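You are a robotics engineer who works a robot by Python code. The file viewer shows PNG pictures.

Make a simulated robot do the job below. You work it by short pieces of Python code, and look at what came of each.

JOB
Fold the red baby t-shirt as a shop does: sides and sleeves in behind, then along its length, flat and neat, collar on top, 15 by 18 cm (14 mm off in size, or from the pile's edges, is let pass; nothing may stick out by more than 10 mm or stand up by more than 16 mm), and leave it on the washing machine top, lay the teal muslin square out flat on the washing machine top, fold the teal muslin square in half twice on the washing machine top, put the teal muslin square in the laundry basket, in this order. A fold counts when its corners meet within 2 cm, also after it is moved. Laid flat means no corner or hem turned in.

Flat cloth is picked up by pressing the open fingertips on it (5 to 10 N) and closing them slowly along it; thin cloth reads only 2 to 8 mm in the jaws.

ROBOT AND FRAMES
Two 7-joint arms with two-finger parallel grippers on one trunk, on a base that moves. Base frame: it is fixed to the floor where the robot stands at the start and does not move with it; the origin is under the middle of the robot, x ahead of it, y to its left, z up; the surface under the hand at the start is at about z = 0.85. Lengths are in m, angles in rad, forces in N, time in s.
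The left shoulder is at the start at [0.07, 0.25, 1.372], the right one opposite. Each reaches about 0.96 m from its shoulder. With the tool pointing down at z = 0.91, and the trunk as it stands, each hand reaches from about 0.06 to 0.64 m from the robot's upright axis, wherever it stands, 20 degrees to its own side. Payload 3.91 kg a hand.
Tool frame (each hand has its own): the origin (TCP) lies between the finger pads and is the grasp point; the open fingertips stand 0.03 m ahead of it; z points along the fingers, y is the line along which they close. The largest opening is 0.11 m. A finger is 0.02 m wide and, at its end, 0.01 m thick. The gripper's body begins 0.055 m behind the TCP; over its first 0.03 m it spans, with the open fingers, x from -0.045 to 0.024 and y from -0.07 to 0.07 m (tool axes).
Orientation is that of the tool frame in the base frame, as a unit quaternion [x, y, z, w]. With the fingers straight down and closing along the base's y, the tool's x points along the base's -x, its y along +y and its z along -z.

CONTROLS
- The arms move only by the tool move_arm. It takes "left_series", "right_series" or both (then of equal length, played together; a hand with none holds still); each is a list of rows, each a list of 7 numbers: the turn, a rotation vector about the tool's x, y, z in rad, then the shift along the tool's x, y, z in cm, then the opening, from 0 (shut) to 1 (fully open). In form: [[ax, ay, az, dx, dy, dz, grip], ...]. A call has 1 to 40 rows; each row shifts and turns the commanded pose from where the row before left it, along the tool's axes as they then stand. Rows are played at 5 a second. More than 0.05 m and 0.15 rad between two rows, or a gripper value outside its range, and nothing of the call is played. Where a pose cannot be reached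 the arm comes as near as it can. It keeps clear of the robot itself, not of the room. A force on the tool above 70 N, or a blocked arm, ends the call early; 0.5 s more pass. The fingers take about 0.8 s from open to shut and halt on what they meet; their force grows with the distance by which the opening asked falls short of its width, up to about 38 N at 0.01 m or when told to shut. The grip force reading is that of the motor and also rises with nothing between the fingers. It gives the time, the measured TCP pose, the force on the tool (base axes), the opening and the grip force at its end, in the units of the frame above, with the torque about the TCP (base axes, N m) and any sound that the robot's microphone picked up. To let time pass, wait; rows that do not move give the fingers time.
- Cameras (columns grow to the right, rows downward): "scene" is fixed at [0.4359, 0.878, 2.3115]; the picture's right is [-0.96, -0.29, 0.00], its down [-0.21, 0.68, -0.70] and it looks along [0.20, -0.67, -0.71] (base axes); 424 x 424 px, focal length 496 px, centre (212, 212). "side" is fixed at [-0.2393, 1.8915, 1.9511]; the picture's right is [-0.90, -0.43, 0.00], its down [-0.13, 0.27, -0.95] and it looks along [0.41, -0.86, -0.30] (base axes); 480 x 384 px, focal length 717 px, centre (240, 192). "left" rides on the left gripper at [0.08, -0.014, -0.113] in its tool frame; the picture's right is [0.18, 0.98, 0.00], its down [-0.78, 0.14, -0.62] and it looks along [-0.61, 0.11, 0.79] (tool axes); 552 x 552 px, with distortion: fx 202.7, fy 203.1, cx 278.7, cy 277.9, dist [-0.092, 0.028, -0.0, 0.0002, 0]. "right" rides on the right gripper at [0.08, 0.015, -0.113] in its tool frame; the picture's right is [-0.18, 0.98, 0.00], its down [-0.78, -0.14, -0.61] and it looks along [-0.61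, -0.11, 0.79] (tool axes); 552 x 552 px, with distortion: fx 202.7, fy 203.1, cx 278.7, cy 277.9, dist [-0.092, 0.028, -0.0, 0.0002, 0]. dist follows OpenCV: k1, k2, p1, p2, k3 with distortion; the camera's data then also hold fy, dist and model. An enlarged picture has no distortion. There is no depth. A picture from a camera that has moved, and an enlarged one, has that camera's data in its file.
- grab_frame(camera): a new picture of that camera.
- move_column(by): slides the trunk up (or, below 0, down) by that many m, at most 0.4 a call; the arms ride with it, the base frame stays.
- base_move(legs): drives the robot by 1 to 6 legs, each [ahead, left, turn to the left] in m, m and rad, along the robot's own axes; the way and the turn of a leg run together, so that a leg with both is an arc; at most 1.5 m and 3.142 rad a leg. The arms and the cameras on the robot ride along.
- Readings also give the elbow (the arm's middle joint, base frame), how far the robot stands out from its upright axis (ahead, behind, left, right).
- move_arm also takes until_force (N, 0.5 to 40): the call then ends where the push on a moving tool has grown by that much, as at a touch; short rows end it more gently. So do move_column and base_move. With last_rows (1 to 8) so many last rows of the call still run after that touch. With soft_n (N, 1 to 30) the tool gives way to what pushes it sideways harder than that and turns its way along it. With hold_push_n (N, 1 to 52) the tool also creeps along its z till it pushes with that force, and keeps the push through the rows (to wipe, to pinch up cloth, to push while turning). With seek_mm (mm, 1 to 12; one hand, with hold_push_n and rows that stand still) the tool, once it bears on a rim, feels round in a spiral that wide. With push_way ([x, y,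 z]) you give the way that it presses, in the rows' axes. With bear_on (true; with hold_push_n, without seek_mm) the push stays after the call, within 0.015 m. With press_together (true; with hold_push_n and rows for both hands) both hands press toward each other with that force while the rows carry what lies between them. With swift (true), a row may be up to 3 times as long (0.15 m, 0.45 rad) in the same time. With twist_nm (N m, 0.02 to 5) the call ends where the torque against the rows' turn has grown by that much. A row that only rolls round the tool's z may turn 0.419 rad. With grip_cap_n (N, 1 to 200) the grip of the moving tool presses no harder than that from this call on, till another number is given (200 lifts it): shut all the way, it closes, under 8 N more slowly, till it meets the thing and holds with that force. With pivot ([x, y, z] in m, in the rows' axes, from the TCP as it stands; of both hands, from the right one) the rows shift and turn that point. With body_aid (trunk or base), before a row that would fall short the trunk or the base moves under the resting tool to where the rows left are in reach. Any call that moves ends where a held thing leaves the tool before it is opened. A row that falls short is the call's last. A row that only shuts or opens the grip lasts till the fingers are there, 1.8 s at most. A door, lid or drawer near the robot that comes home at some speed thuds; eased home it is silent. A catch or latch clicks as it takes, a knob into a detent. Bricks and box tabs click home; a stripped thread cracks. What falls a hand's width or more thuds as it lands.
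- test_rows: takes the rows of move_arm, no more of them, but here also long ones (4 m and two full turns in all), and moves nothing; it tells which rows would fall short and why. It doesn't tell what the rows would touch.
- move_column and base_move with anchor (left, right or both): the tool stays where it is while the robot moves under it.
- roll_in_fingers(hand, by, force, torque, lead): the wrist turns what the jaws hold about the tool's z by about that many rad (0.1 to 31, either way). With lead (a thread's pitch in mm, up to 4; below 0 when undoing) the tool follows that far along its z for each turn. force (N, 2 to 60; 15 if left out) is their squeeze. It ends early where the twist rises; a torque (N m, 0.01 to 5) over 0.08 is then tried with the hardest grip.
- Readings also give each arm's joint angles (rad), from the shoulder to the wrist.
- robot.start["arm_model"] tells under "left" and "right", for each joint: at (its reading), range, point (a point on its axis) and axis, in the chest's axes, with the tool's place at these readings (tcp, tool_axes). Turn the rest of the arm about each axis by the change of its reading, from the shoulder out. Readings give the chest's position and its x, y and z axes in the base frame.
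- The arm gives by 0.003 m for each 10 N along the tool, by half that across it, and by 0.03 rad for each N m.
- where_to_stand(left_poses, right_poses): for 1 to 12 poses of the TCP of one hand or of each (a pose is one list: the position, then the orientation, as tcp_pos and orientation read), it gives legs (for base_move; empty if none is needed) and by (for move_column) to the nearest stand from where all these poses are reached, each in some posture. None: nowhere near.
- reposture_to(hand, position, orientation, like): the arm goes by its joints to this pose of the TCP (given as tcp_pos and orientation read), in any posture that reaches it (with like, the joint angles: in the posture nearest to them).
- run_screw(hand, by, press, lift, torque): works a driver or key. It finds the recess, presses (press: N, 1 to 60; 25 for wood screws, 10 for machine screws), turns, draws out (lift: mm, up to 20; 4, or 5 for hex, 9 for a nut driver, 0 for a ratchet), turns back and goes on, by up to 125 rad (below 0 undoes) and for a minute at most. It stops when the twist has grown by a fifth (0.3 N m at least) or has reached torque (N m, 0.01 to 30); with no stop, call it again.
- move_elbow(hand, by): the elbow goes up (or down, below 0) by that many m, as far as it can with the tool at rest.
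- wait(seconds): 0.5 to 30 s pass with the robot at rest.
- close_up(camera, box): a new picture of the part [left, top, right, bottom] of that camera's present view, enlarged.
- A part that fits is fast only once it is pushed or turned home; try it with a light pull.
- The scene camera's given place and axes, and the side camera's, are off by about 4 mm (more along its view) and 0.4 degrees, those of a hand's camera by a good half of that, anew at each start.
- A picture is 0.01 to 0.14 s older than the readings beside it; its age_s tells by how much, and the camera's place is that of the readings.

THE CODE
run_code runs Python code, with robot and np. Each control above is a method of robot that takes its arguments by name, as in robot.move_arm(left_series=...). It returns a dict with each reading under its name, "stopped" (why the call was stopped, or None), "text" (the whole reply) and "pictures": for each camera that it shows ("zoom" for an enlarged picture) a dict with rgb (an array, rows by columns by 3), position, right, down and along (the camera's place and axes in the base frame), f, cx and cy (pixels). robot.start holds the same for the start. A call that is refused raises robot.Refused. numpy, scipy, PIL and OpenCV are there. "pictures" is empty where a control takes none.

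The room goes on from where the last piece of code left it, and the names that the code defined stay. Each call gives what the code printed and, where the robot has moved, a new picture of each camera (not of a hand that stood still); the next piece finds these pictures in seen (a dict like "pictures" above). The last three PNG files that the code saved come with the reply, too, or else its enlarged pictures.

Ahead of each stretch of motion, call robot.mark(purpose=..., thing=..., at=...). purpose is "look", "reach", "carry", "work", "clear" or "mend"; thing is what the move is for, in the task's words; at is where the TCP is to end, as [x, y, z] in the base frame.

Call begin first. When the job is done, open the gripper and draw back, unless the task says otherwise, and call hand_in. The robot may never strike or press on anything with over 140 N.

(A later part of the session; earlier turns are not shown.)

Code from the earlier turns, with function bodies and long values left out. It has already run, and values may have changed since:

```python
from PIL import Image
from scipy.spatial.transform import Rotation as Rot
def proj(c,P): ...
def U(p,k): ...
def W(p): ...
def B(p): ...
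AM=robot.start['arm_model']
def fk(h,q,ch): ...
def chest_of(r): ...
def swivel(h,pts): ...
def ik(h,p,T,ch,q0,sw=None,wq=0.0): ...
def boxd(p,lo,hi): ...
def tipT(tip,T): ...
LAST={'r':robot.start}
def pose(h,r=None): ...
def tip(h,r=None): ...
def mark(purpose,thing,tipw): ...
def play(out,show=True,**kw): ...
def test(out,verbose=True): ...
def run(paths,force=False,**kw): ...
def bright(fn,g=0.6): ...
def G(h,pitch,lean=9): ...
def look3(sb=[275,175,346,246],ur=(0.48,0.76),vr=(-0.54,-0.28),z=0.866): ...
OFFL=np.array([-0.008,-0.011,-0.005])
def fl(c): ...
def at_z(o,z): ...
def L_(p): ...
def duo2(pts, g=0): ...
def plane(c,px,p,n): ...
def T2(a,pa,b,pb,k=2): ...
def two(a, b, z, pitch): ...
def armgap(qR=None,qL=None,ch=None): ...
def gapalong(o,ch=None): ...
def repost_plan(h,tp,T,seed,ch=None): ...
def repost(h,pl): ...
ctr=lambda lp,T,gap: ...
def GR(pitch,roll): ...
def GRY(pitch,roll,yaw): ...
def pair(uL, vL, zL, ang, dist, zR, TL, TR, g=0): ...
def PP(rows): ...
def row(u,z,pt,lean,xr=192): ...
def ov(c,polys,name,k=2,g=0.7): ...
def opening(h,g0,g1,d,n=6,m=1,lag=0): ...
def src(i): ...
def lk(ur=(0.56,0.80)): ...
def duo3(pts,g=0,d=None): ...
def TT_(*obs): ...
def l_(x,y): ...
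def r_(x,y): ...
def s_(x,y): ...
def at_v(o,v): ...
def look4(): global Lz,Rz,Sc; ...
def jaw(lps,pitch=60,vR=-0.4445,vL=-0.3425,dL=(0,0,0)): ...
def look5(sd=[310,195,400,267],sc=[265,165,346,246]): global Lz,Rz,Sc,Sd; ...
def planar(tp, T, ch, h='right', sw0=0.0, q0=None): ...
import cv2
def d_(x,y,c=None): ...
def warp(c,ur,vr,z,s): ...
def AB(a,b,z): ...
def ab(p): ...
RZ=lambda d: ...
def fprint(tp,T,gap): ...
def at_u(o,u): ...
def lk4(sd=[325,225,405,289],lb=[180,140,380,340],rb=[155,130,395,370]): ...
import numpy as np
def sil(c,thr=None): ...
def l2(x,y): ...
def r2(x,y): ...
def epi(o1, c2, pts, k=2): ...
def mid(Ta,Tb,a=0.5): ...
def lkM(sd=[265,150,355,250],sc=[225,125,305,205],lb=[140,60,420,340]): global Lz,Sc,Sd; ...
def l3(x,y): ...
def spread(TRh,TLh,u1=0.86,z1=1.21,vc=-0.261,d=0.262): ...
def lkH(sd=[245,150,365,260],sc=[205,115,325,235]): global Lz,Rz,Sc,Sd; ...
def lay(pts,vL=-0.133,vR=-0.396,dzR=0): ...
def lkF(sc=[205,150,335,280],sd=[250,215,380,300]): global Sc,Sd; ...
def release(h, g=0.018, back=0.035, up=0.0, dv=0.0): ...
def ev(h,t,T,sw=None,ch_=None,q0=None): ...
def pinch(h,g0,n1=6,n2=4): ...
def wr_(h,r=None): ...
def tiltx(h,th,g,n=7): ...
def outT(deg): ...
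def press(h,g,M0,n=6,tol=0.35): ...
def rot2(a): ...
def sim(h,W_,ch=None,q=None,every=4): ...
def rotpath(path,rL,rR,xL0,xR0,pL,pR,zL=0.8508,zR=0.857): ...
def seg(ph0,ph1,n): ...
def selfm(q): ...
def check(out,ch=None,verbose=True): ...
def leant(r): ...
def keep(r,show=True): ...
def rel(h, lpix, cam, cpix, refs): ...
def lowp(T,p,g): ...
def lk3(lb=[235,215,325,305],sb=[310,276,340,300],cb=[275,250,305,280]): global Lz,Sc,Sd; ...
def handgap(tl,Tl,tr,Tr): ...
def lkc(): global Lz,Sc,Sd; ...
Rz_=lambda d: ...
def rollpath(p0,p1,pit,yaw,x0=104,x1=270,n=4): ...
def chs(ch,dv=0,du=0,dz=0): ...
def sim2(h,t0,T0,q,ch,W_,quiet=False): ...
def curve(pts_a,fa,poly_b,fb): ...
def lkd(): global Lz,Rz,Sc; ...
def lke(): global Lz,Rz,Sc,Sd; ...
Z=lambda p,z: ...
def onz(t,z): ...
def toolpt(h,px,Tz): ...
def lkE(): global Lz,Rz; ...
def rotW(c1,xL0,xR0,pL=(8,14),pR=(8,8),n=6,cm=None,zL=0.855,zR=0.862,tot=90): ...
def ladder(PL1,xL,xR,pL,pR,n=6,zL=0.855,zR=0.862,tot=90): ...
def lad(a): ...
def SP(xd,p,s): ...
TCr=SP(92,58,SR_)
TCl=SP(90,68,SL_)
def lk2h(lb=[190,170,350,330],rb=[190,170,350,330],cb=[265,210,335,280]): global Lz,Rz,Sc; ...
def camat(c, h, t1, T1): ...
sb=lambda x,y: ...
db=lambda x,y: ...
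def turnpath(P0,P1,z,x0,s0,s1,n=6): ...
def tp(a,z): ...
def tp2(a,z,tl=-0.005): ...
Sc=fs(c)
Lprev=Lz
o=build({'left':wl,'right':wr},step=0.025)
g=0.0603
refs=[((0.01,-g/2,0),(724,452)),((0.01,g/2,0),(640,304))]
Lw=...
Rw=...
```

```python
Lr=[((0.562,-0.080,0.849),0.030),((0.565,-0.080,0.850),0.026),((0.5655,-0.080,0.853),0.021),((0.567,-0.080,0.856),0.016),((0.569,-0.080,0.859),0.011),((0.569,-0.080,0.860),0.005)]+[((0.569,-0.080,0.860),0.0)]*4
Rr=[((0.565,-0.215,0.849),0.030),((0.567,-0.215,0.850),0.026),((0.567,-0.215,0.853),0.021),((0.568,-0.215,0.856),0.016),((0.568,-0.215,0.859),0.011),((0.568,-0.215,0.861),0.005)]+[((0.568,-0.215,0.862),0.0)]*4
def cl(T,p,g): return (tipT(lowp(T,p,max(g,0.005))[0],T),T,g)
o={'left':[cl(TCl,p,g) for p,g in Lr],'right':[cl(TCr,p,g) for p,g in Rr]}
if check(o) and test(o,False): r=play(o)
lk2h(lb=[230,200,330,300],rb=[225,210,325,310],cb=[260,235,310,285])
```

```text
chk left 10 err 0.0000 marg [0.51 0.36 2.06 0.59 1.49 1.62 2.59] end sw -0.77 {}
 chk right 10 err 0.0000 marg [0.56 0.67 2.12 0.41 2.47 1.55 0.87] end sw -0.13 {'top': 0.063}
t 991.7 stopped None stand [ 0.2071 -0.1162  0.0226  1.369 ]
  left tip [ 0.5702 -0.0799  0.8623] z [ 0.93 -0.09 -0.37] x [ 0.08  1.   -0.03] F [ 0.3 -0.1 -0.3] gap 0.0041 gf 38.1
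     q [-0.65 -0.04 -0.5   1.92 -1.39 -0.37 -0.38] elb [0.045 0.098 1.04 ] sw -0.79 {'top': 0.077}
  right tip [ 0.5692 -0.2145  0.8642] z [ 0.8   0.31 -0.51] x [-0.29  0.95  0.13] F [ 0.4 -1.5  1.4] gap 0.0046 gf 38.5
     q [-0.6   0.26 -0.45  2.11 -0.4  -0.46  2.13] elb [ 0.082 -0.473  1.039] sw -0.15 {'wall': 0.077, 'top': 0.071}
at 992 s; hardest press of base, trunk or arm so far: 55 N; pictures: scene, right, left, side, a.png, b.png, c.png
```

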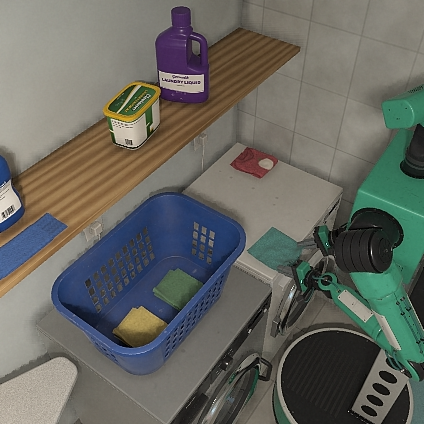

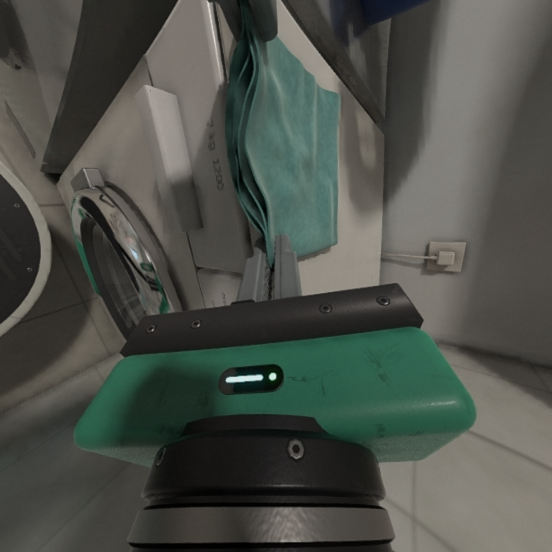

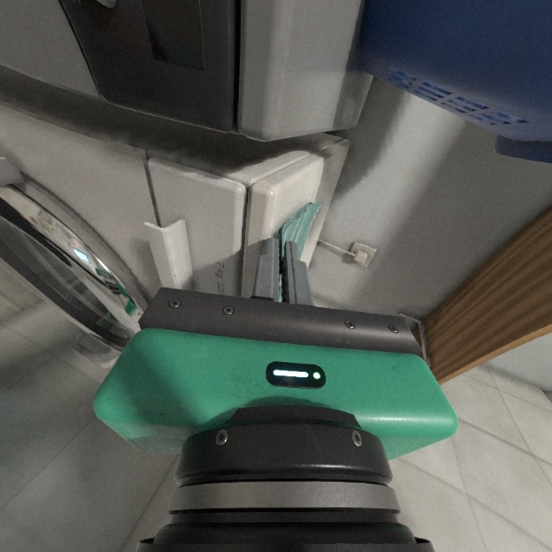

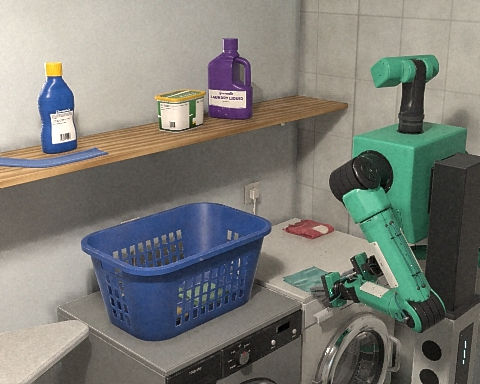

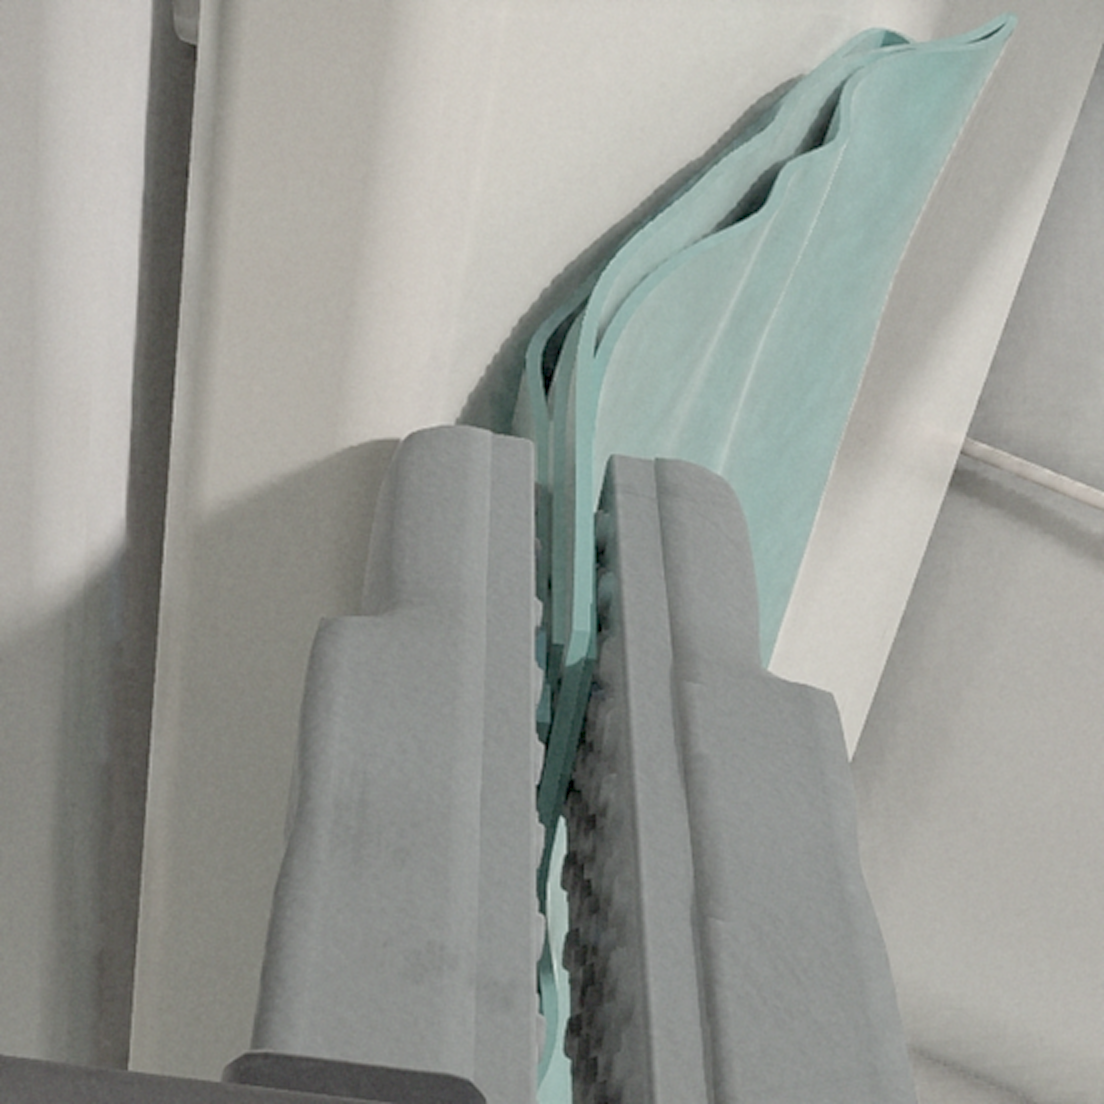

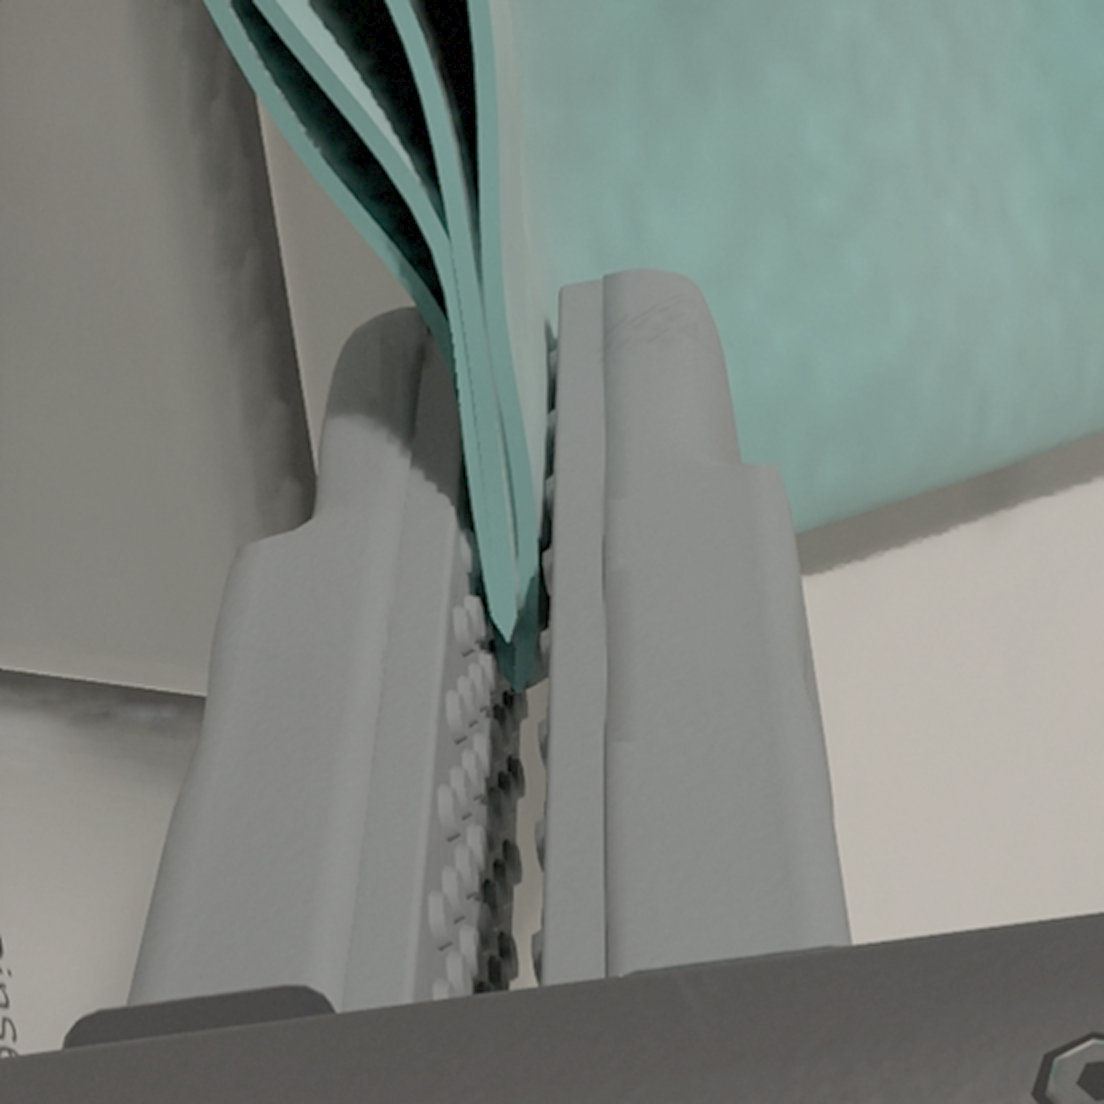

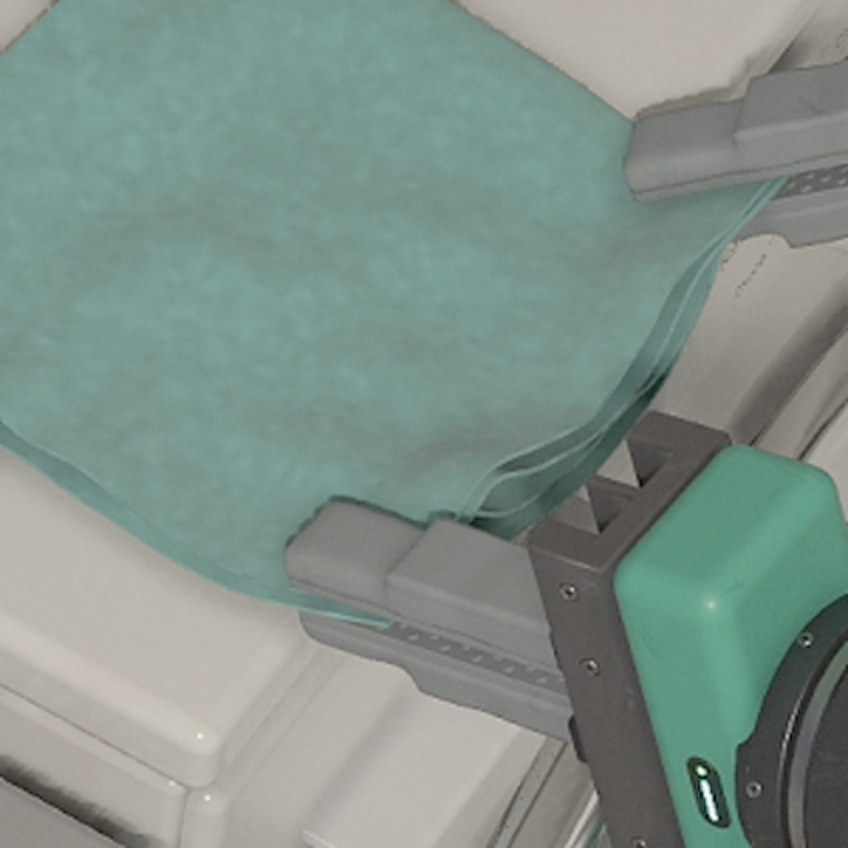

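```python
from scipy.spatial import cKDTree
def rr(hu,hv,r,z,c=(0.8165,0.32)):
    P=[]
    for su,sv,a0 in [(1,1,0),(-1,1,90),(-1,-1,180),(1,-1,270)]:
        for a in np.radians(np.arange(a0,a0+91,6)): P.append((c[0]+su*(hu-r)+r*np.cos(a),c[1]+sv*(hv-r)+r*np.sin(a),z))
    for s in (-1,1):
        for x in np.arange(-(hv-r),hv-r,0.008): P.append((c[0]+s*hu,c[1]+x,z))
        for x in np.arange(-(hu-r),hu-r,0.008): P.append((c[0]+x,c[1]+s*hv,z))
    return P
BP=[]
for a in np.linspace(0,1,28): BP+=rr(0.135+0.043*a,0.23+0.044*a,0.06+0.012*a,0.855+0.265*a)
for z in (1.095,1.108,1.12): BP+=rr(0.1965,0.292,0.09,z)
BP+=rr(0.187,0.283,0.08,1.12)
BK=cKDTree(np.array(BP))
HS=[((x,y,z),0.012) for x in (-0.033,0.012) for y in (-0.066,-0.033,0,0.033,0.066) for z in (-0.067,-0.10)]+[((0,0,z),0.046) for z in (-0.135,-0.16,-0.19,-0.215)]+[((0.085,0,-0.12),0.03),((0.055,0,-0.15),0.02),((-0.055,0,-0.125),0.03),((0,0,0.015),0.02),((0,0,-0.02),0.03)]
def sph2(h,q,ch):
    p,T,pts,_=fk(h,q,ch);S=[];N=[]
    for a in np.linspace(0,1,10): S.append((*(pts[1]*(1-a)+pts[3]*a),0.075 if a in(0,1) else 0.065));N.append('up')
    for a in np.linspace(0.1,1,16): S.append((*(pts[3]*(1-a)+pts[5]*a),0.055));N.append('fore')
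    for l,r_ in HS: S.append((*(p+T@np.array(l)),r_));N.append('hand')
    S=np.array(S)
    if h=='left': S[:,:3]-=OFFL
    return S,np.array(N)
def clear2(h,q,ch):
    S,N=sph2(h,q,ch);d=BK.query(S[:,:3])[0]-S[:,3]
    o={'b_'+k:float(d[N==k].min()) for k in ('up','fore','hand')}
    o['shelf']=float(np.min(boxd(S[:,:3],(0.855,-0.7,1.385),(1.2,1.2,1.42))-S[:,3]));o['wall']=float(np.min(S[:,1]+0.63-S[:,3]));return o
def sim3(h,t0,T0,q,ch,W_,quiet=False):
    # waypoints: (tip,T,chest or None,swivel or None)
    rg=np.array(AM[h]['range']);t0=np.array(t0,float)
    for t1,T1,ch1,sw1 in W_:
        t1=np.array(t1,float);ch1=ch1 or ch;sw0=swivel(h,fk(h,q,ch)[2])
        n=int(max(np.linalg.norm(t1-t0)/0.025,np.linalg.norm(ch1[0]-ch[0])/0.04,Rot.from_matrix(T0.T@T1).magnitude()/0.1,0 if sw1 is None else abs(sw1-sw0)/0.1,1))+1
        w={};mg=np.ones(7)*9;em=0;sm=9
        for a in np.linspace(0,1,n+1)[1:]:
            c=(ch[0]+(ch1[0]-ch[0])*a,ch[1]);T=mid(T0,T1,a)
            q,e=ik(h,tipT(t0+(t1-t0)*a,T),T,c,q,wq=0.002,sw=None if sw1 is None else sw0+(sw1-sw0)*a);em=max(em,e);mg=np.minimum(mg,np.minimum(q-rg[:,0],rg[:,1]-q));sm=min(sm,selfm(q))
            for k,v in clear2(h,q,c).items(): w[k]=min(w.get(k,9),v)
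        ch=ch1;t0,T0=t1,T1
        if not quiet: print(h[0],t1.round(3),'e%.4f'%em,q.round(2),'mg %.2f@%d'%(mg.min(),mg.argmin()),'sw %.2f self %.2f'%(swivel(h,fk(h,q,ch)[2]),sm),'elb',fk(h,q,ch)[2][3].round(2),{k:round(v,3) for k,v in w.items() if v<0.07})
    return q
ch=chest_of(LAST['r']);print(ch[0])
ql=np.array(LAST['r']['left_joint angles']);qr=np.array(LAST['r']['right_joint angles'])
def plan(h,du,SW,vl=0.392,dvb=0.445):
    v0={'left':-0.080,'right':-0.215}[h];v1=vl+(0 if h=='left' else -0.135);sp={'left':-5,'right':18}[h];xd={'left':90,'right':92}[h];zo=-0.002 if h=='left' else 0.003
    c1=chs(ch,dz=0.135);c2=chs(ch,dz=0.135,du=du,dv=dvb)
    O=lambda p:SP(xd,p,sp)
    return [((0.585,v0,0.92),O(58),None,None),((0.585,v0,1.055),O(58),c1,None),((0.585+du,v0+dvb,1.055),O(58),c2,None),((0.585+du,v0+dvb,1.055),O(58),c2,SW),
      ((0.53,v1,1.22),O(58),None,None),((0.62,v1,1.305),O(52),None,None),((0.72,v1,1.28),O(44),None,None),((0.82,v1,1.16),O(34),None,None),((0.895,v1,1.04),O(26),None,None),((0.87,v1,0.985),O(18),None,None),((0.82,v1,0.93),O(9),None,None),((0.772,v1,0.902+zo),O(3),None,None)]
for du,SW in [(-0.14,None),(-0.12,0.9)]:
    print(du,SW)
    for h,q in [('left',ql),('right',qr)]: sim3(h,tip(h),pose(h)[1],q,ch,plan(h,du,SW))
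```

```text
[ 0.2085 -0.124   1.369 ]
-0.14 None
l [ 0.585 -0.08   0.92 ] e0.0000 [-0.51  0.06 -0.65  2.14 -0.8  -0.8  -0.87] mg 0.37@3 sw -0.46 self 0.15 elb [0.09 0.14 1.01] {}
l [ 0.585 -0.08   1.055] e0.0000 [-0.51  0.06 -0.65  2.14 -0.8  -0.8  -0.87] mg 0.37@3 sw -0.46 self 0.18 elb [0.09 0.14 1.15] {}
l [0.445 0.365 1.055] e0.0000 [-0.51  0.06 -0.65  2.14 -0.8  -0.8  -0.87] mg 0.37@3 sw -0.46 self 0.18 elb [-0.05  0.58  1.15] {}
l [0.445 0.365 1.055] e0.0000 [-0.51  0.06 -0.65  2.14 -0.8  -0.8  -0.87] mg 0.37@3 sw -0.46 self 0.18 elb [-0.05  0.58  1.15] {}
l [0.53  0.392 1.22 ] e0.0000 [-0.16 -0.04 -0.6   2.4  -0.48 -1.32 -1.24] mg 0.12@3 sw -0.15 self 0.08 elb [0.08 0.54 1.11] {}
l [0.62  0.392 1.305] e0.0000 [ 0.26 -0.23 -0.43  2.27 -0.33 -1.69 -1.4 ] mg 0.13@3 sw -0.09 self -0.11 elb [0.25 0.48 1.13] {}
l [0.72  0.392 1.28 ] e0.0000 [ 0.46 -0.26 -0.28  1.93 -0.22 -1.67 -1.41] mg 0.14@1 sw -0.10 self -0.10 elb [0.32 0.47 1.17] {}
l [0.82  0.392 1.16 ] e0.0000 [ 0.59 -0.24 -0.17  1.41 -0.13 -1.43 -1.4 ] mg 0.15@1 sw -0.10 self -0.03 elb [0.36 0.48 1.19] {}
l [0.895 0.392 1.04 ] e0.0000 [ 0.85 -0.22 -0.1   0.67 -0.07 -1.09 -1.37] mg 0.17@1 sw -0.07 self 0.05 elb [0.44 0.49 1.26] {'b_hand': 0.067}
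l [0.87  0.392 0.985] e0.0000 [ 0.91 -0.23 -0.08  0.45 -0.05 -1.06 -1.37] mg 0.18@1 sw -0.08 self 0.05 elb [0.45 0.49 1.28] {'b_fore': 0.064, 'b_hand': 0.063}
l [0.82  0.392 0.93 ] e0.0000 [ 0.9  -0.23 -0.07  0.34 -0.03 -1.09 -1.37] mg 0.17@1 sw -0.10 self 0.05 elb [0.45 0.49 1.28] {'b_fore': 0.031, 'b_hand': 0.055}
l [0.772 0.392 0.9  ] e0.0000 [ 0.78 -0.23 -0.07  0.47 -0.03 -1.21 -1.38] mg 0.17@1 sw -0.13 self 0.05 elb [0.42 0.49 1.24] {'b_fore': -0.005, 'b_hand': 0.038}
r [ 0.585 -0.215  0.92 ] e0.0000 [-0.55  0.3  -0.47  2.25 -0.32 -0.63  2.1 ] mg 0.27@3 sw -0.02 self 0.40 elb [ 0.1  -0.49  1.03] {'wall': 0.068}
r [ 0.585 -0.215  1.055] e0.0000 [-0.55  0.3  -0.47  2.25 -0.32 -0.63  2.1 ] mg 0.27@3 sw -0.02 self 0.42 elb [ 0.1  -0.49  1.17] {'wall': 0.068}
r [0.445 0.23  1.055] e0.0000 [-0.55  0.3  -0.47  2.25 -0.32 -0.63  2.1 ] mg 0.27@3 sw -0.02 self 0.42 elb [-0.04 -0.04  1.17] {}
r [0.445 0.23  1.055] e0.0000 [-0.55  0.3  -0.47  2.25 -0.32 -0.63  2.1 ] mg 0.27@3 sw -0.02 self 0.42 elb [-0.04 -0.04  1.17] {}
r [0.53  0.257 1.22 ] e0.0000 [-0.11  0.18 -0.52  2.46 -0.12 -1.27  1.95] mg 0.05@3 sw 0.12 self 0.30 elb [0.12 0.01 1.11] {}
r [0.62  0.257 1.305] e0.0000 [ 0.32  0.05 -0.39  2.33  0.1  -1.67  1.91] mg 0.07@3 sw 0.16 self 0.19 elb [0.29 0.07 1.13] {}
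r [0.72  0.257 1.28 ] e0.0000 [ 0.49  0.01 -0.3   1.98  0.22 -1.63  1.87] mg 0.25@3 sw 0.16 self 0.21 elb [0.35 0.08 1.16] {}
r [0.82  0.257 1.16 ] e0.0000 [ 0.6  -0.   -0.26  1.46  0.29 -1.4   1.78] mg 0.40@1 sw 0.15 self 0.25 elb [0.38 0.09 1.18] {}
r [0.895 0.257 1.04 ] e0.0000 [ 0.81 -0.06 -0.23  0.77  0.37 -1.1   1.63] mg 0.34@1 sw 0.14 self 0.22 elb [0.44 0.11 1.25] {'b_fore': 0.062, 'b_hand': 0.066}
r [0.87  0.257 0.985] e0.0000 [ 0.84 -0.07 -0.22  0.59  0.39 -1.09  1.61] mg 0.33@1 sw 0.13 self 0.21 elb [0.45 0.12 1.25] {'b_fore': 0.041, 'b_hand': 0.065}
r [0.82  0.257 0.93 ] e0.0000 [ 0.81 -0.08 -0.21  0.52  0.41 -1.14  1.62] mg 0.32@1 sw 0.11 self 0.20 elb [0.44 0.12 1.24] {'b_fore': 0.007, 'b_hand': 0.069}
r [0.772 0.257 0.905] e0.0000 [ 0.71 -0.07 -0.22  0.64  0.4  -1.25  1.66] mg 0.32@1 sw 0.10 self 0.20 elb [0.42 0.11 1.22] {'b_fore': -0.024, 'b_hand': 0.031}
-0.12 0.9
l [ 0.585 -0.08   0.92 ] e0.0000 [-0.51  0.06 -0.65  2.14 -0.8  -0.8  -0.87] mg 0.37@3 sw -0.46 self 0.15 elb [0.09 0.14 1.01] {}
l [ 0.585 -0.08   1.055] e0.0000 [-0.51  0.06 -0.65  2.14 -0.8  -0.8  -0.87] mg 0.37@3 sw -0.46 self 0.18 elb [0.09 0.14 1.15] {}
l [0.465 0.365 1.055] e0.0000 [-0.51  0.06 -0.65  2.14 -0.8  -0.8  -0.87] mg 0.37@3 sw -0.46 self 0.18 elb [-0.03  0.58  1.15] {'b_hand': 0.068}
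l [0.465 0.365 1.055] e0.0000 [ 0.57  0.49 -1.8   2.14 -0.55 -1.63  0.12] mg 0.37@3 sw 0.90 self 0.25 elb [0.34 0.75 1.2 ] {}
l [0.53  0.392 1.22 ] e0.0000 [ 0.81  0.54 -1.54  2.44 -0.18 -1.77 -0.1 ] mg 0.08@3 sw 1.09 self 0.78 elb [0.4  0.77 1.26] {}
l [0.62  0.392 1.305] e0.0000 [ 1.01  0.52 -1.23  2.32  0.3  -1.74 -0.24] mg 0.09@3 sw 1.13 self 0.80 elb [0.45 0.76 1.32] {}
l [0.72  0.392 1.28 ] e0.0000 [ 1.05  0.48 -1.16  1.99  0.49 -1.55 -0.38] mg 0.26@3 sw 1.12 self 0.76 elb [0.46 0.75 1.33] {}
l [0.82  0.392 1.16 ] e0.0000 [ 1.02  0.36 -1.19  1.48  0.6  -1.27 -0.58] mg 0.50@5 sw 1.11 self 0.64 elb [0.47 0.71 1.31] {}
l [0.895 0.392 1.04 ] e0.0000 [ 1.03  0.12 -1.19  0.82  0.75 -1.   -0.89] mg 0.52@1 sw 1.07 self 0.40 elb [0.49 0.61 1.3 ] {'b_hand': 0.067}
l [0.87  0.392 0.985] e0.0000 [ 1.    0.05 -1.17  0.65  0.84 -1.01 -1.  ] mg 0.45@1 sw 1.04 self 0.33 elb [0.49 0.58 1.29] {'b_hand': 0.063}
l [0.82  0.392 0.93 ] e0.0000 [ 0.94  0.02 -1.16  0.59  0.9  -1.07 -1.05] mg 0.42@1 sw 1.01 self 0.30 elb [0.48 0.57 1.28] {'b_fore': 0.034, 'b_hand': 0.055}
l [0.772 0.392 0.9  ] e0.0000 [ 0.88  0.05 -1.17  0.66  0.92 -1.14 -1.03] mg 0.43@1 sw 1.01 self 0.31 elb [0.46 0.58 1.26] {'b_fore': 0.003, 'b_hand': 0.038}
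r [ 0.585 -0.215  0.92 ] e0.0000 [-0.55  0.3  -0.47  2.25 -0.32 -0.63  2.1 ] mg 0.27@3 sw -0.02 self 0.40 elb [ 0.1  -0.49  1.03] {'wall': 0.068}
r [ 0.585 -0.215  1.055] e0.0000 [-0.55  0.3  -0.47  2.25 -0.32 -0.63  2.1 ] mg 0.27@3 sw -0.02 self 0.42 elb [ 0.1  -0.49  1.17] {'wall': 0.068}
r [0.465 0.23  1.055] e0.0000 [-0.55  0.3  -0.47  2.25 -0.32 -0.63  2.1 ] mg 0.27@3 sw -0.02 self 0.42 elb [-0.02 -0.04  1.17] {}
r [0.465 0.23  1.055] e0.0006 [ 0.05  0.78 -1.21  2.25 -0.66 -1.01  2.99] mg 0.01@6 sw 0.78 self 0.49 elb [ 0.19 -0.19  1.21] {}
r [0.53  0.257 1.22 ] e0.0000 [ 0.37  0.66 -1.09  2.5  -0.18 -1.39  2.69] mg 0.01@3 sw 0.83 self 0.83 elb [ 0.3  -0.15  1.2 ] {}
r [0.62  0.257 1.305] e0.0000 [ 0.68  0.57 -0.87  2.38  0.33 -1.54  2.59] mg 0.02@3 sw 0.88 self 0.85 elb [ 0.39 -0.12  1.25] {}
r [0.72  0.257 1.28 ] e0.0000 [ 0.78  0.51 -0.82  2.04  0.54 -1.42  2.46] mg 0.20@3 sw 0.87 self 0.79 elb [ 0.43 -0.1   1.26] {}
r [0.82  0.257 1.16 ] e0.0000 [ 0.8   0.4  -0.85  1.54  0.66 -1.2   2.25] mg 0.53@3 sw 0.85 self 0.68 elb [ 0.44 -0.06  1.25] {}
r [0.895 0.257 1.04 ] e0.0000 [ 0.89  0.19 -0.86  0.9   0.82 -0.98  1.95] mg 0.59@1 sw 0.81 self 0.47 elb [0.48 0.02 1.27] {'b_hand': 0.066}
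r [0.87  0.257 0.985] e0.0000 [ 0.87  0.14 -0.86  0.75  0.89 -1.01  1.88] mg 0.54@1 sw 0.79 self 0.42 elb [0.48 0.04 1.26] {'b_fore': 0.046, 'b_hand': 0.065}
r [0.82  0.257 0.93 ] e0.0000 [ 0.82  0.12 -0.86  0.7   0.93 -1.07  1.86] mg 0.52@1 sw 0.78 self 0.40 elb [0.46 0.05 1.24] {'b_fore': 0.008, 'b_hand': 0.069}
r [0.772 0.257 0.905] e0.0000 [ 0.75  0.15 -0.87  0.78  0.95 -1.14  1.91] mg 0.53@1 sw 0.78 self 0.41 elb [0.44 0.04 1.22] {'b_fore': -0.02, 'b_hand': 0.031}
at 992 s; hardest press of base, trunk or arm so far: 55 N; pictures: none, as the robot has not moved
```

```python
p_,T_,pts_,_=fk('left',ql,ch);print('wrist to tip',np.linalg.norm(pts_[5]-p_)+0.03,'upper',np.linalg.norm(pts_[3]-pts_[1]),'fore',np.linalg.norm(pts_[5]-pts_[3]),'shoulder',pts_[1])
seedq={'left':np.array([0.88,0.05,-1.17,0.66,0.92,-1.14,-1.03]),'right':np.array([0.75,0.15,-0.87,0.78,0.95,-1.14,1.91])}
def stat(h,du,u,z,pitch,sw,v1,sp=None,dvb=0.445):
    c2=chs(ch,dz=0.135,du=du,dv=dvb);sp={'left':-5,'right':18}[h] if sp is None else sp;T=SP(90,pitch,sp)
    q=seedq[h].copy();q,e=ik(h,tipT((u,v1,z),T),T,c2,q,wq=0.001);s0=swivel(h,fk(h,q,c2)[2])
    for s in np.linspace(s0,sw,5)[1:]: q,e=ik(h,tipT((u,v1,z),T),T,c2,q,sw=s,wq=0.0005)
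    c=clear2(h,q,c2);rg=np.array(AM[h]['range'])
    return min(c['b_fore'],c['b_up']),c['b_hand'],e,q,np.minimum(q-rg[:,0],rg[:,1]-q).min()
for (u,pitch) in [(0.772,0),(0.80,0),(0.88,0),(0.88,-8),(0.90,0)]:
  for du in (-0.10,-0.05,0.0):
    s=''
    for sw in (0.1,0.9,1.5,2.0):
        a=stat('left',du,u,0.90,pitch,sw,0.392);b=stat('right',du,u,0.905,pitch,sw,0.257)
        s+=' | sw%.1f L%.3f R%.3f%s'%(sw,a[0],b[0],'' if max(a[2],b[2])<0.003 else ' X')
    print(u,pitch,du,s)
```

```text
wrist to tip 0.22001697701687004 upper 0.40043755088956984 fore 0.37060242460130693 shoulder [0.2685 0.1288 1.3695]
0.772 0 -0.1  | sw0.1 L-0.016 R-0.035 | sw0.9 L0.002 R-0.013 | sw1.5 L0.028 R0.016 | sw2.0 L0.046 R0.037
0.772 0 -0.05  | sw0.1 L-0.032 R-0.046 | sw0.9 L-0.005 R-0.021 | sw1.5 L0.036 R0.018 | sw2.0 L0.061 R0.050
0.772 0 0.0  | sw0.1 L-0.042 R-0.051 | sw0.9 L-0.010 R-0.026 | sw1.5 L0.038 R0.017 | sw2.0 L0.072 R0.047
0.8 0 -0.1  | sw0.1 L0.008 R-0.017 | sw0.9 L0.021 R0.002 | sw1.5 L0.039 R0.028 | sw2.0 L0.052 R0.047
0.8 0 -0.05  | sw0.1 L-0.020 R-0.035 | sw0.9 L0.008 R-0.009 | sw1.5 L0.047 R0.029 | sw2.0 L0.073 R0.054
0.8 0 0.0  | sw0.1 L-0.035 R-0.049 | sw0.9 L-0.001 R-0.018 | sw1.5 L0.045 R0.022 | sw2.0 L0.075 R0.049
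0.88 0 -0.1  | sw0.1 L0.058 R0.051 X | sw0.9 L0.058 R0.051 X | sw1.5 L0.058 R0.051 X | sw2.0 L0.058 R0.051 X
0.88 0 -0.05  | sw0.1 L0.062 R0.039 X | sw0.9 L0.062 R0.050 X | sw1.5 L0.062 R0.057 X | sw2.0 L0.062 R0.057 X
0.88 0 0.0  | sw0.1 L0.015 R-0.010 | sw0.9 L0.045 R0.020 | sw1.5 L0.051 R0.040 | sw2.0 L0.051 R0.057
0.88 -8 -0.1  | sw0.1 L0.065 R0.057 X | sw0.9 L0.065 R0.057 X | sw1.5 L0.065 R0.057 X | sw2.0 L0.065 R0.058 X
0.88 -8 -0.05  | sw0.1 L0.058 R0.049 X | sw0.9 L0.058 R0.049 X | sw1.5 L0.058 R0.049 X | sw2.0 L0.058 R0.049 X
0.88 -8 0.0  | sw0.1 L0.020 R0.021 | sw0.9 L0.020 R0.028 | sw1.5 L0.020 R0.028 | sw2.0 L0.020 R0.028
0.9 0 -0.1  | sw0.1 L0.062 R0.055 X | sw0.9 L0.062 R0.055 X | sw1.5 L0.062 R0.055 X | sw2.0 L0.062 R0.055 X
0.9 0 -0.05  | sw0.1 L0.060 R0.050 X | sw0.9 L0.060 R0.050 X | sw1.5 L0.060 R0.050 X | sw2.0 L0.060 R0.050 X
0.9 0 0.0  | sw0.1 L0.031 R0.010 | sw0.9 L0.031 R0.036 | sw1.5 L0.031 R0.037 | sw2.0 L0.031 R0.037
at 992 s; hardest press of base, trunk or arm so far: 55 N; pictures: none, as the robot has not moved
```

```python
def plan(h,du=-0.09,SW=1.8,vl=0.392,sh=0.055):
    v0={'left':-0.080,'right':-0.216}[h];v1=vl+(0 if h=='left' else -0.136);sp={'left':-5,'right':18}[h];zo=-0.002 if h=='left' else 0.003
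    dvb=vl-(-0.080+sh)
    c1=chs(ch,dz=0.135);c2=chs(ch,dz=0.135,du=du,dv=dvb)
    O=lambda p,xd=90:SP(xd if h=='right' else 90,p,sp)
    t=tip(h);T=pose(h)[1]
    return [(t+[0,0,0.135],T,c1,None),((0.615,v0+0.01,1.10),O(56,92),None,None),((0.70,v0+0.04,1.22),O(49,92),None,None),((0.785,v0+sh,1.315),O(45,92),None,None),((0.785+du,v1,1.315),O(45,92),c2,None),
      ((0.79,v1,1.23),O(38,92),None,None),((0.865,v1,1.10),O(27,92),None,None),((0.865,v1,1.10),O(27,92),None,SW),((0.90,v1,1.04),O(22,92),None,None),((0.875,v1,0.985),O(17,92),None,None),((0.825,v1,0.93),O(10,92),None,None),((0.78,v1,0.902+zo),O(5,92),None,None),((0.765,v1,0.94),O(3,92),None,None),((0.77,v1,1.10),O(25,92),None,None),((0.70,v1,1.22),O(45,92),None,None),((0.56,v1,1.22),O(45,92),None,None)]
for h,q in [('left',ql),('right',qr)]: sim3(h,tip(h),pose(h)[1],q,ch,plan(h))
```

```text
l [ 0.57  -0.08   0.997] e0.0000 [-0.64 -0.04 -0.5   1.92 -1.38 -0.37 -0.38] mg 0.36@1 sw -0.78 self 0.08 elb [0.05 0.1  1.17] {}
l [ 0.615 -0.07   1.1  ] e0.0000 [-0.4   0.06 -0.65  2.24 -0.63 -0.99 -1.01] mg 0.27@3 sw -0.30 self 0.14 elb [0.13 0.14 1.13] {}
l [ 0.7  -0.04  1.22] e0.0000 [ 0.   -0.09 -0.5   2.35 -0.32 -1.55 -1.3 ] mg 0.17@3 sw -0.08 self 0.03 elb [0.29 0.08 1.11] {}
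l [ 0.785 -0.025  1.315] e0.0000 [ 0.41 -0.2  -0.32  2.2  -0.2  -1.86 -1.41] mg 0.15@5 sw -0.05 self -0.04 elb [0.44 0.05 1.15] {}
l [0.695 0.392 1.315] e0.0000 [ 0.41 -0.2  -0.32  2.2  -0.2  -1.86 -1.41] mg 0.15@5 sw -0.05 self -0.01 elb [0.35 0.46 1.15] {}
l [0.79  0.392 1.23 ] e0.0000 [ 0.47 -0.19 -0.23  1.82 -0.12 -1.65 -1.41] mg 0.18@5 sw -0.06 self -0.00 elb [0.38 0.47 1.16] {'shelf': 0.06}
l [0.865 0.392 1.1  ] e0.0000 [ 0.59 -0.18 -0.16  1.3  -0.06 -1.43 -1.41] mg 0.22@1 sw -0.06 self 0.04 elb [0.42 0.48 1.19] {'shelf': 0.058}
l [0.865 0.392 1.1  ] e0.0000 [ 1.41  0.36 -1.89  1.3   1.09 -0.86 -0.41] mg 0.28@1 sw 1.80 self 0.16 elb [0.55 0.68 1.44] {'shelf': 0.063}
l [0.9   0.392 1.04 ] e0.0000 [ 1.3   0.22 -1.85  0.95  1.29 -0.82 -0.7 ] mg 0.62@1 sw 1.76 self 0.50 elb [0.56 0.62 1.4 ] {'b_hand': 0.06, 'shelf': 0.063}
l [0.875 0.392 0.985] e0.0000 [ 1.22  0.19 -1.84  0.86  1.35 -0.82 -0.78] mg 0.59@1 sw 1.74 self 0.47 elb [0.55 0.61 1.36] {'b_hand': 0.057}
l [0.825 0.392 0.93 ] e0.0000 [ 1.14  0.18 -1.85  0.84  1.4  -0.85 -0.81] mg 0.58@1 sw 1.72 self 0.46 elb [0.54 0.61 1.34] {'b_fore': 0.064, 'b_hand': 0.055}
l [0.78  0.392 0.9  ] e0.0000 [ 1.1   0.2  -1.86  0.89  1.41 -0.88 -0.79] mg 0.59@1 sw 1.72 self 0.47 elb [0.53 0.62 1.32] {'b_fore': 0.033, 'b_hand': 0.042}
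l [0.765 0.392 0.94 ] e0.0000 [ 1.17  0.27 -1.86  1.06  1.42 -0.95 -0.71] mg 0.64@1 sw 1.73 self 0.52 elb [0.53 0.64 1.35] {'b_fore': 0.046, 'b_hand': 0.038}
l [0.77  0.392 1.1  ] e0.0000 [ 1.39  0.48 -1.88  1.64  0.94 -0.99 -0.2 ] mg 0.68@2 sw 1.74 self 0.59 elb [0.53 0.72 1.44] {'b_fore': 0.069, 'b_hand': 0.033}
l [0.7   0.392 1.22 ] e0.0000 [ 1.47  0.61 -1.85  2.12  0.51 -1.28  0.14] mg 0.39@3 sw 1.69 self 0.79 elb [0.51 0.77 1.47] {'b_hand': 0.051}
l [0.56  0.392 1.22 ] e0.0000 [ 1.39  0.59 -1.91  2.47  0.37 -1.62  0.34] mg 0.05@3 sw 1.62 self 0.87 elb [0.51 0.76 1.44] {}
r [ 0.569 -0.215  0.999] e0.0000 [-0.6   0.27 -0.45  2.1  -0.39 -0.46  2.13] mg 0.41@3 sw -0.13 self 0.39 elb [ 0.08 -0.47  1.17] {}
r [ 0.615 -0.206  1.1  ] e0.0000 [-0.41  0.3  -0.5   2.33 -0.22 -0.86  2.05] mg 0.18@3 sw 0.07 self 0.40 elb [ 0.15 -0.48  1.14] {}
r [ 0.7   -0.176  1.22 ] e0.0000 [ 0.06  0.11 -0.49  2.38 -0.   -1.5   1.96] mg 0.12@3 sw 0.14 self 0.23 elb [ 0.32 -0.4   1.11] {}
r [ 0.785 -0.161  1.315] e0.0000 [ 0.45 -0.04 -0.39  2.2   0.13 -1.8   1.94] mg 0.16@3 sw 0.14 self 0.15 elb [ 0.47 -0.34  1.15] {'shelf': 0.068}
r [0.695 0.256 1.315] e0.0000 [ 0.45 -0.04 -0.39  2.2   0.13 -1.8   1.94] mg 0.21@5 sw 0.14 self 0.18 elb [0.38 0.07 1.15] {}
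r [0.79  0.256 1.23 ] e0.0000 [ 0.5  -0.03 -0.32  1.82  0.21 -1.59  1.88] mg 0.24@5 sw 0.13 self 0.18 elb [0.4  0.07 1.16] {'shelf': 0.067}
r [0.865 0.256 1.1  ] e0.0000 [ 0.6  -0.05 -0.28  1.3   0.28 -1.37  1.79] mg 0.35@1 sw 0.12 self 0.21 elb [0.43 0.08 1.19] {'b_fore': 0.062, 'shelf': 0.067}
r [0.865 0.256 1.1  ] e0.0000 [ 1.4   0.39 -1.89  1.3   1.23 -0.66  2.62] mg 0.39@6 sw 1.80 self 0.28 elb [ 0.56 -0.08  1.44] {'b_fore': 0.063}
r [0.9   0.256 1.04 ] e0.0000 [ 1.27  0.26 -1.81  0.95  1.49 -0.67  2.25] mg 0.49@6 sw 1.73 self 0.54 elb [ 0.57 -0.03  1.39] {'b_hand': 0.054}
r [0.875 0.256 0.985] e0.0000 [ 1.19  0.23 -1.79  0.86  1.55 -0.69  2.16] mg 0.63@1 sw 1.70 self 0.51 elb [ 0.56 -0.02  1.35] {'b_hand': 0.055}
r [0.825 0.256 0.93 ] e0.0000 [ 1.11  0.22 -1.79  0.85  1.6  -0.72  2.14] mg 0.62@1 sw 1.68 self 0.50 elb [ 0.54 -0.01  1.33] {'b_fore': 0.051, 'b_hand': 0.068}
r [0.78  0.256 0.905] e0.0000 [ 1.08  0.25 -1.81  0.92  1.61 -0.74  2.18] mg 0.63@1 sw 1.69 self 0.51 elb [ 0.54 -0.02  1.31] {'b_fore': 0.024, 'b_hand': 0.035}
r [0.765 0.256 0.94 ] e0.0000 [ 1.14  0.31 -1.83  1.07  1.59 -0.79  2.28] mg 0.68@1 sw 1.71 self 0.56 elb [ 0.54 -0.05  1.34] {'b_fore': 0.035, 'b_hand': 0.03}
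r [0.77  0.256 1.1  ] e0.0000 [ 1.36  0.52 -1.85  1.64  0.98 -0.78  2.88] mg 0.12@6 sw 1.72 self 0.63 elb [ 0.54 -0.13  1.43] {'b_fore': 0.055, 'b_hand': 0.025}
r [0.7   0.256 1.22 ] e0.0000 [ 1.12  0.66 -1.46  2.12  0.45 -1.2   2.99] mg 0.01@6 sw 1.37 self 0.83 elb [ 0.49 -0.18  1.37] {'b_hand': 0.037}
r [0.56  0.256 1.22 ] e0.0000 [ 0.8   0.64 -1.35  2.46  0.2  -1.54  2.99] mg 0.01@6 sw 1.10 self 0.92 elb [ 0.44 -0.17  1.28] {}
at 992 s; hardest press of base, trunk or arm so far: 55 N; pictures: none, as the robot has not moved
```

```python
for k,n in [('left','a.png'),('scene','b.png'),('side','c.png')]:
    c=robot.start['pictures'][k] if k=='left' else robot.grab_frame(camera=k)['pictures'][k]
    im=Image.fromarray(c['rgb']).resize((c['rgb'].shape[1]*2,c['rgb'].shape[0]*2),Image.LANCZOS);a=np.array(im)
    for z,col in [(0.0,(255,255,0)),(0.3,(255,0,255))]:
        P=np.array([B((0.12+0.33*np.cos(t),0.30+0.33*np.sin(t),z)) for t in np.linspace(0,2*np.pi,60)])
        ok=(P-c['position'])@c['along']>0.2
        for p in proj(c,P[ok])*2:
            if np.all(np.abs(p)<5000): cv2.circle(a,(int(p[0]),int(p[1])),2,col,-1)
    Image.fromarray(a).save(n);bright(n,0.7)
print(W(robot.start['pictures']['left']['position']))
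c1=chs(ch,dz=0.135)
for xd,sp in [(84,-5),(80,-7)]:
    t=tip('left');T=pose('left')[1]
    sim3('left',t,T,ql,ch,[(t+[0,0,0.135],T,c1,None),((0.615,-0.07,1.10),SP(88,56,-5),None,None),((0.70,-0.04,1.22),SP(xd,50,sp),None,None),((0.785,-0.025,1.315),SP(xd,47,sp),None,None)])
```

```text
[0.363  0.2153 1.8418]
l [ 0.57  -0.08   0.997] e0.0000 [-0.64 -0.04 -0.5   1.92 -1.38 -0.37 -0.38] mg 0.36@1 sw -0.78 self 0.08 elb [0.05 0.1  1.17] {}
l [ 0.615 -0.07   1.1  ] e0.0000 [-0.39  0.07 -0.65  2.24 -0.63 -1.   -1.04] mg 0.27@3 sw -0.28 self 0.14 elb [0.13 0.14 1.13] {}
l [ 0.7  -0.04  1.22] e0.0000 [ 0.02 -0.05 -0.52  2.35 -0.31 -1.55 -1.37] mg 0.17@3 sw -0.04 self 0.07 elb [0.29 0.1  1.11] {}
l [ 0.785 -0.025  1.315] e0.0000 [ 0.4  -0.16 -0.35  2.21 -0.18 -1.84 -1.48] mg 0.17@5 sw -0.00 self -0.00 elb [0.44 0.06 1.15] {}
l [ 0.57  -0.08   0.997] e0.0000 [-0.64 -0.04 -0.5   1.92 -1.38 -0.37 -0.38] mg 0.36@1 sw -0.78 self 0.08 elb [0.05 0.1  1.17] {}
l [ 0.615 -0.07   1.1  ] e0.0000 [-0.39  0.07 -0.65  2.24 -0.63 -1.   -1.04] mg 0.27@3 sw -0.28 self 0.14 elb [0.13 0.14 1.13] {}
l [ 0.7  -0.04  1.22] e0.0000 [ 0.04 -0.01 -0.52  2.35 -0.24 -1.57 -1.41] mg 0.16@3 sw 0.01 self 0.11 elb [0.3  0.12 1.11] {}
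l [ 0.785 -0.025  1.315] e0.0000 [ 0.42 -0.12 -0.35  2.21 -0.1  -1.85 -1.5 ] mg 0.16@5 sw 0.04 self 0.05 elb [0.45 0.08 1.15] {}
at 992 s; hardest press of base, trunk or arm so far: 55 N; pictures: a.png, b.png, c.png
```

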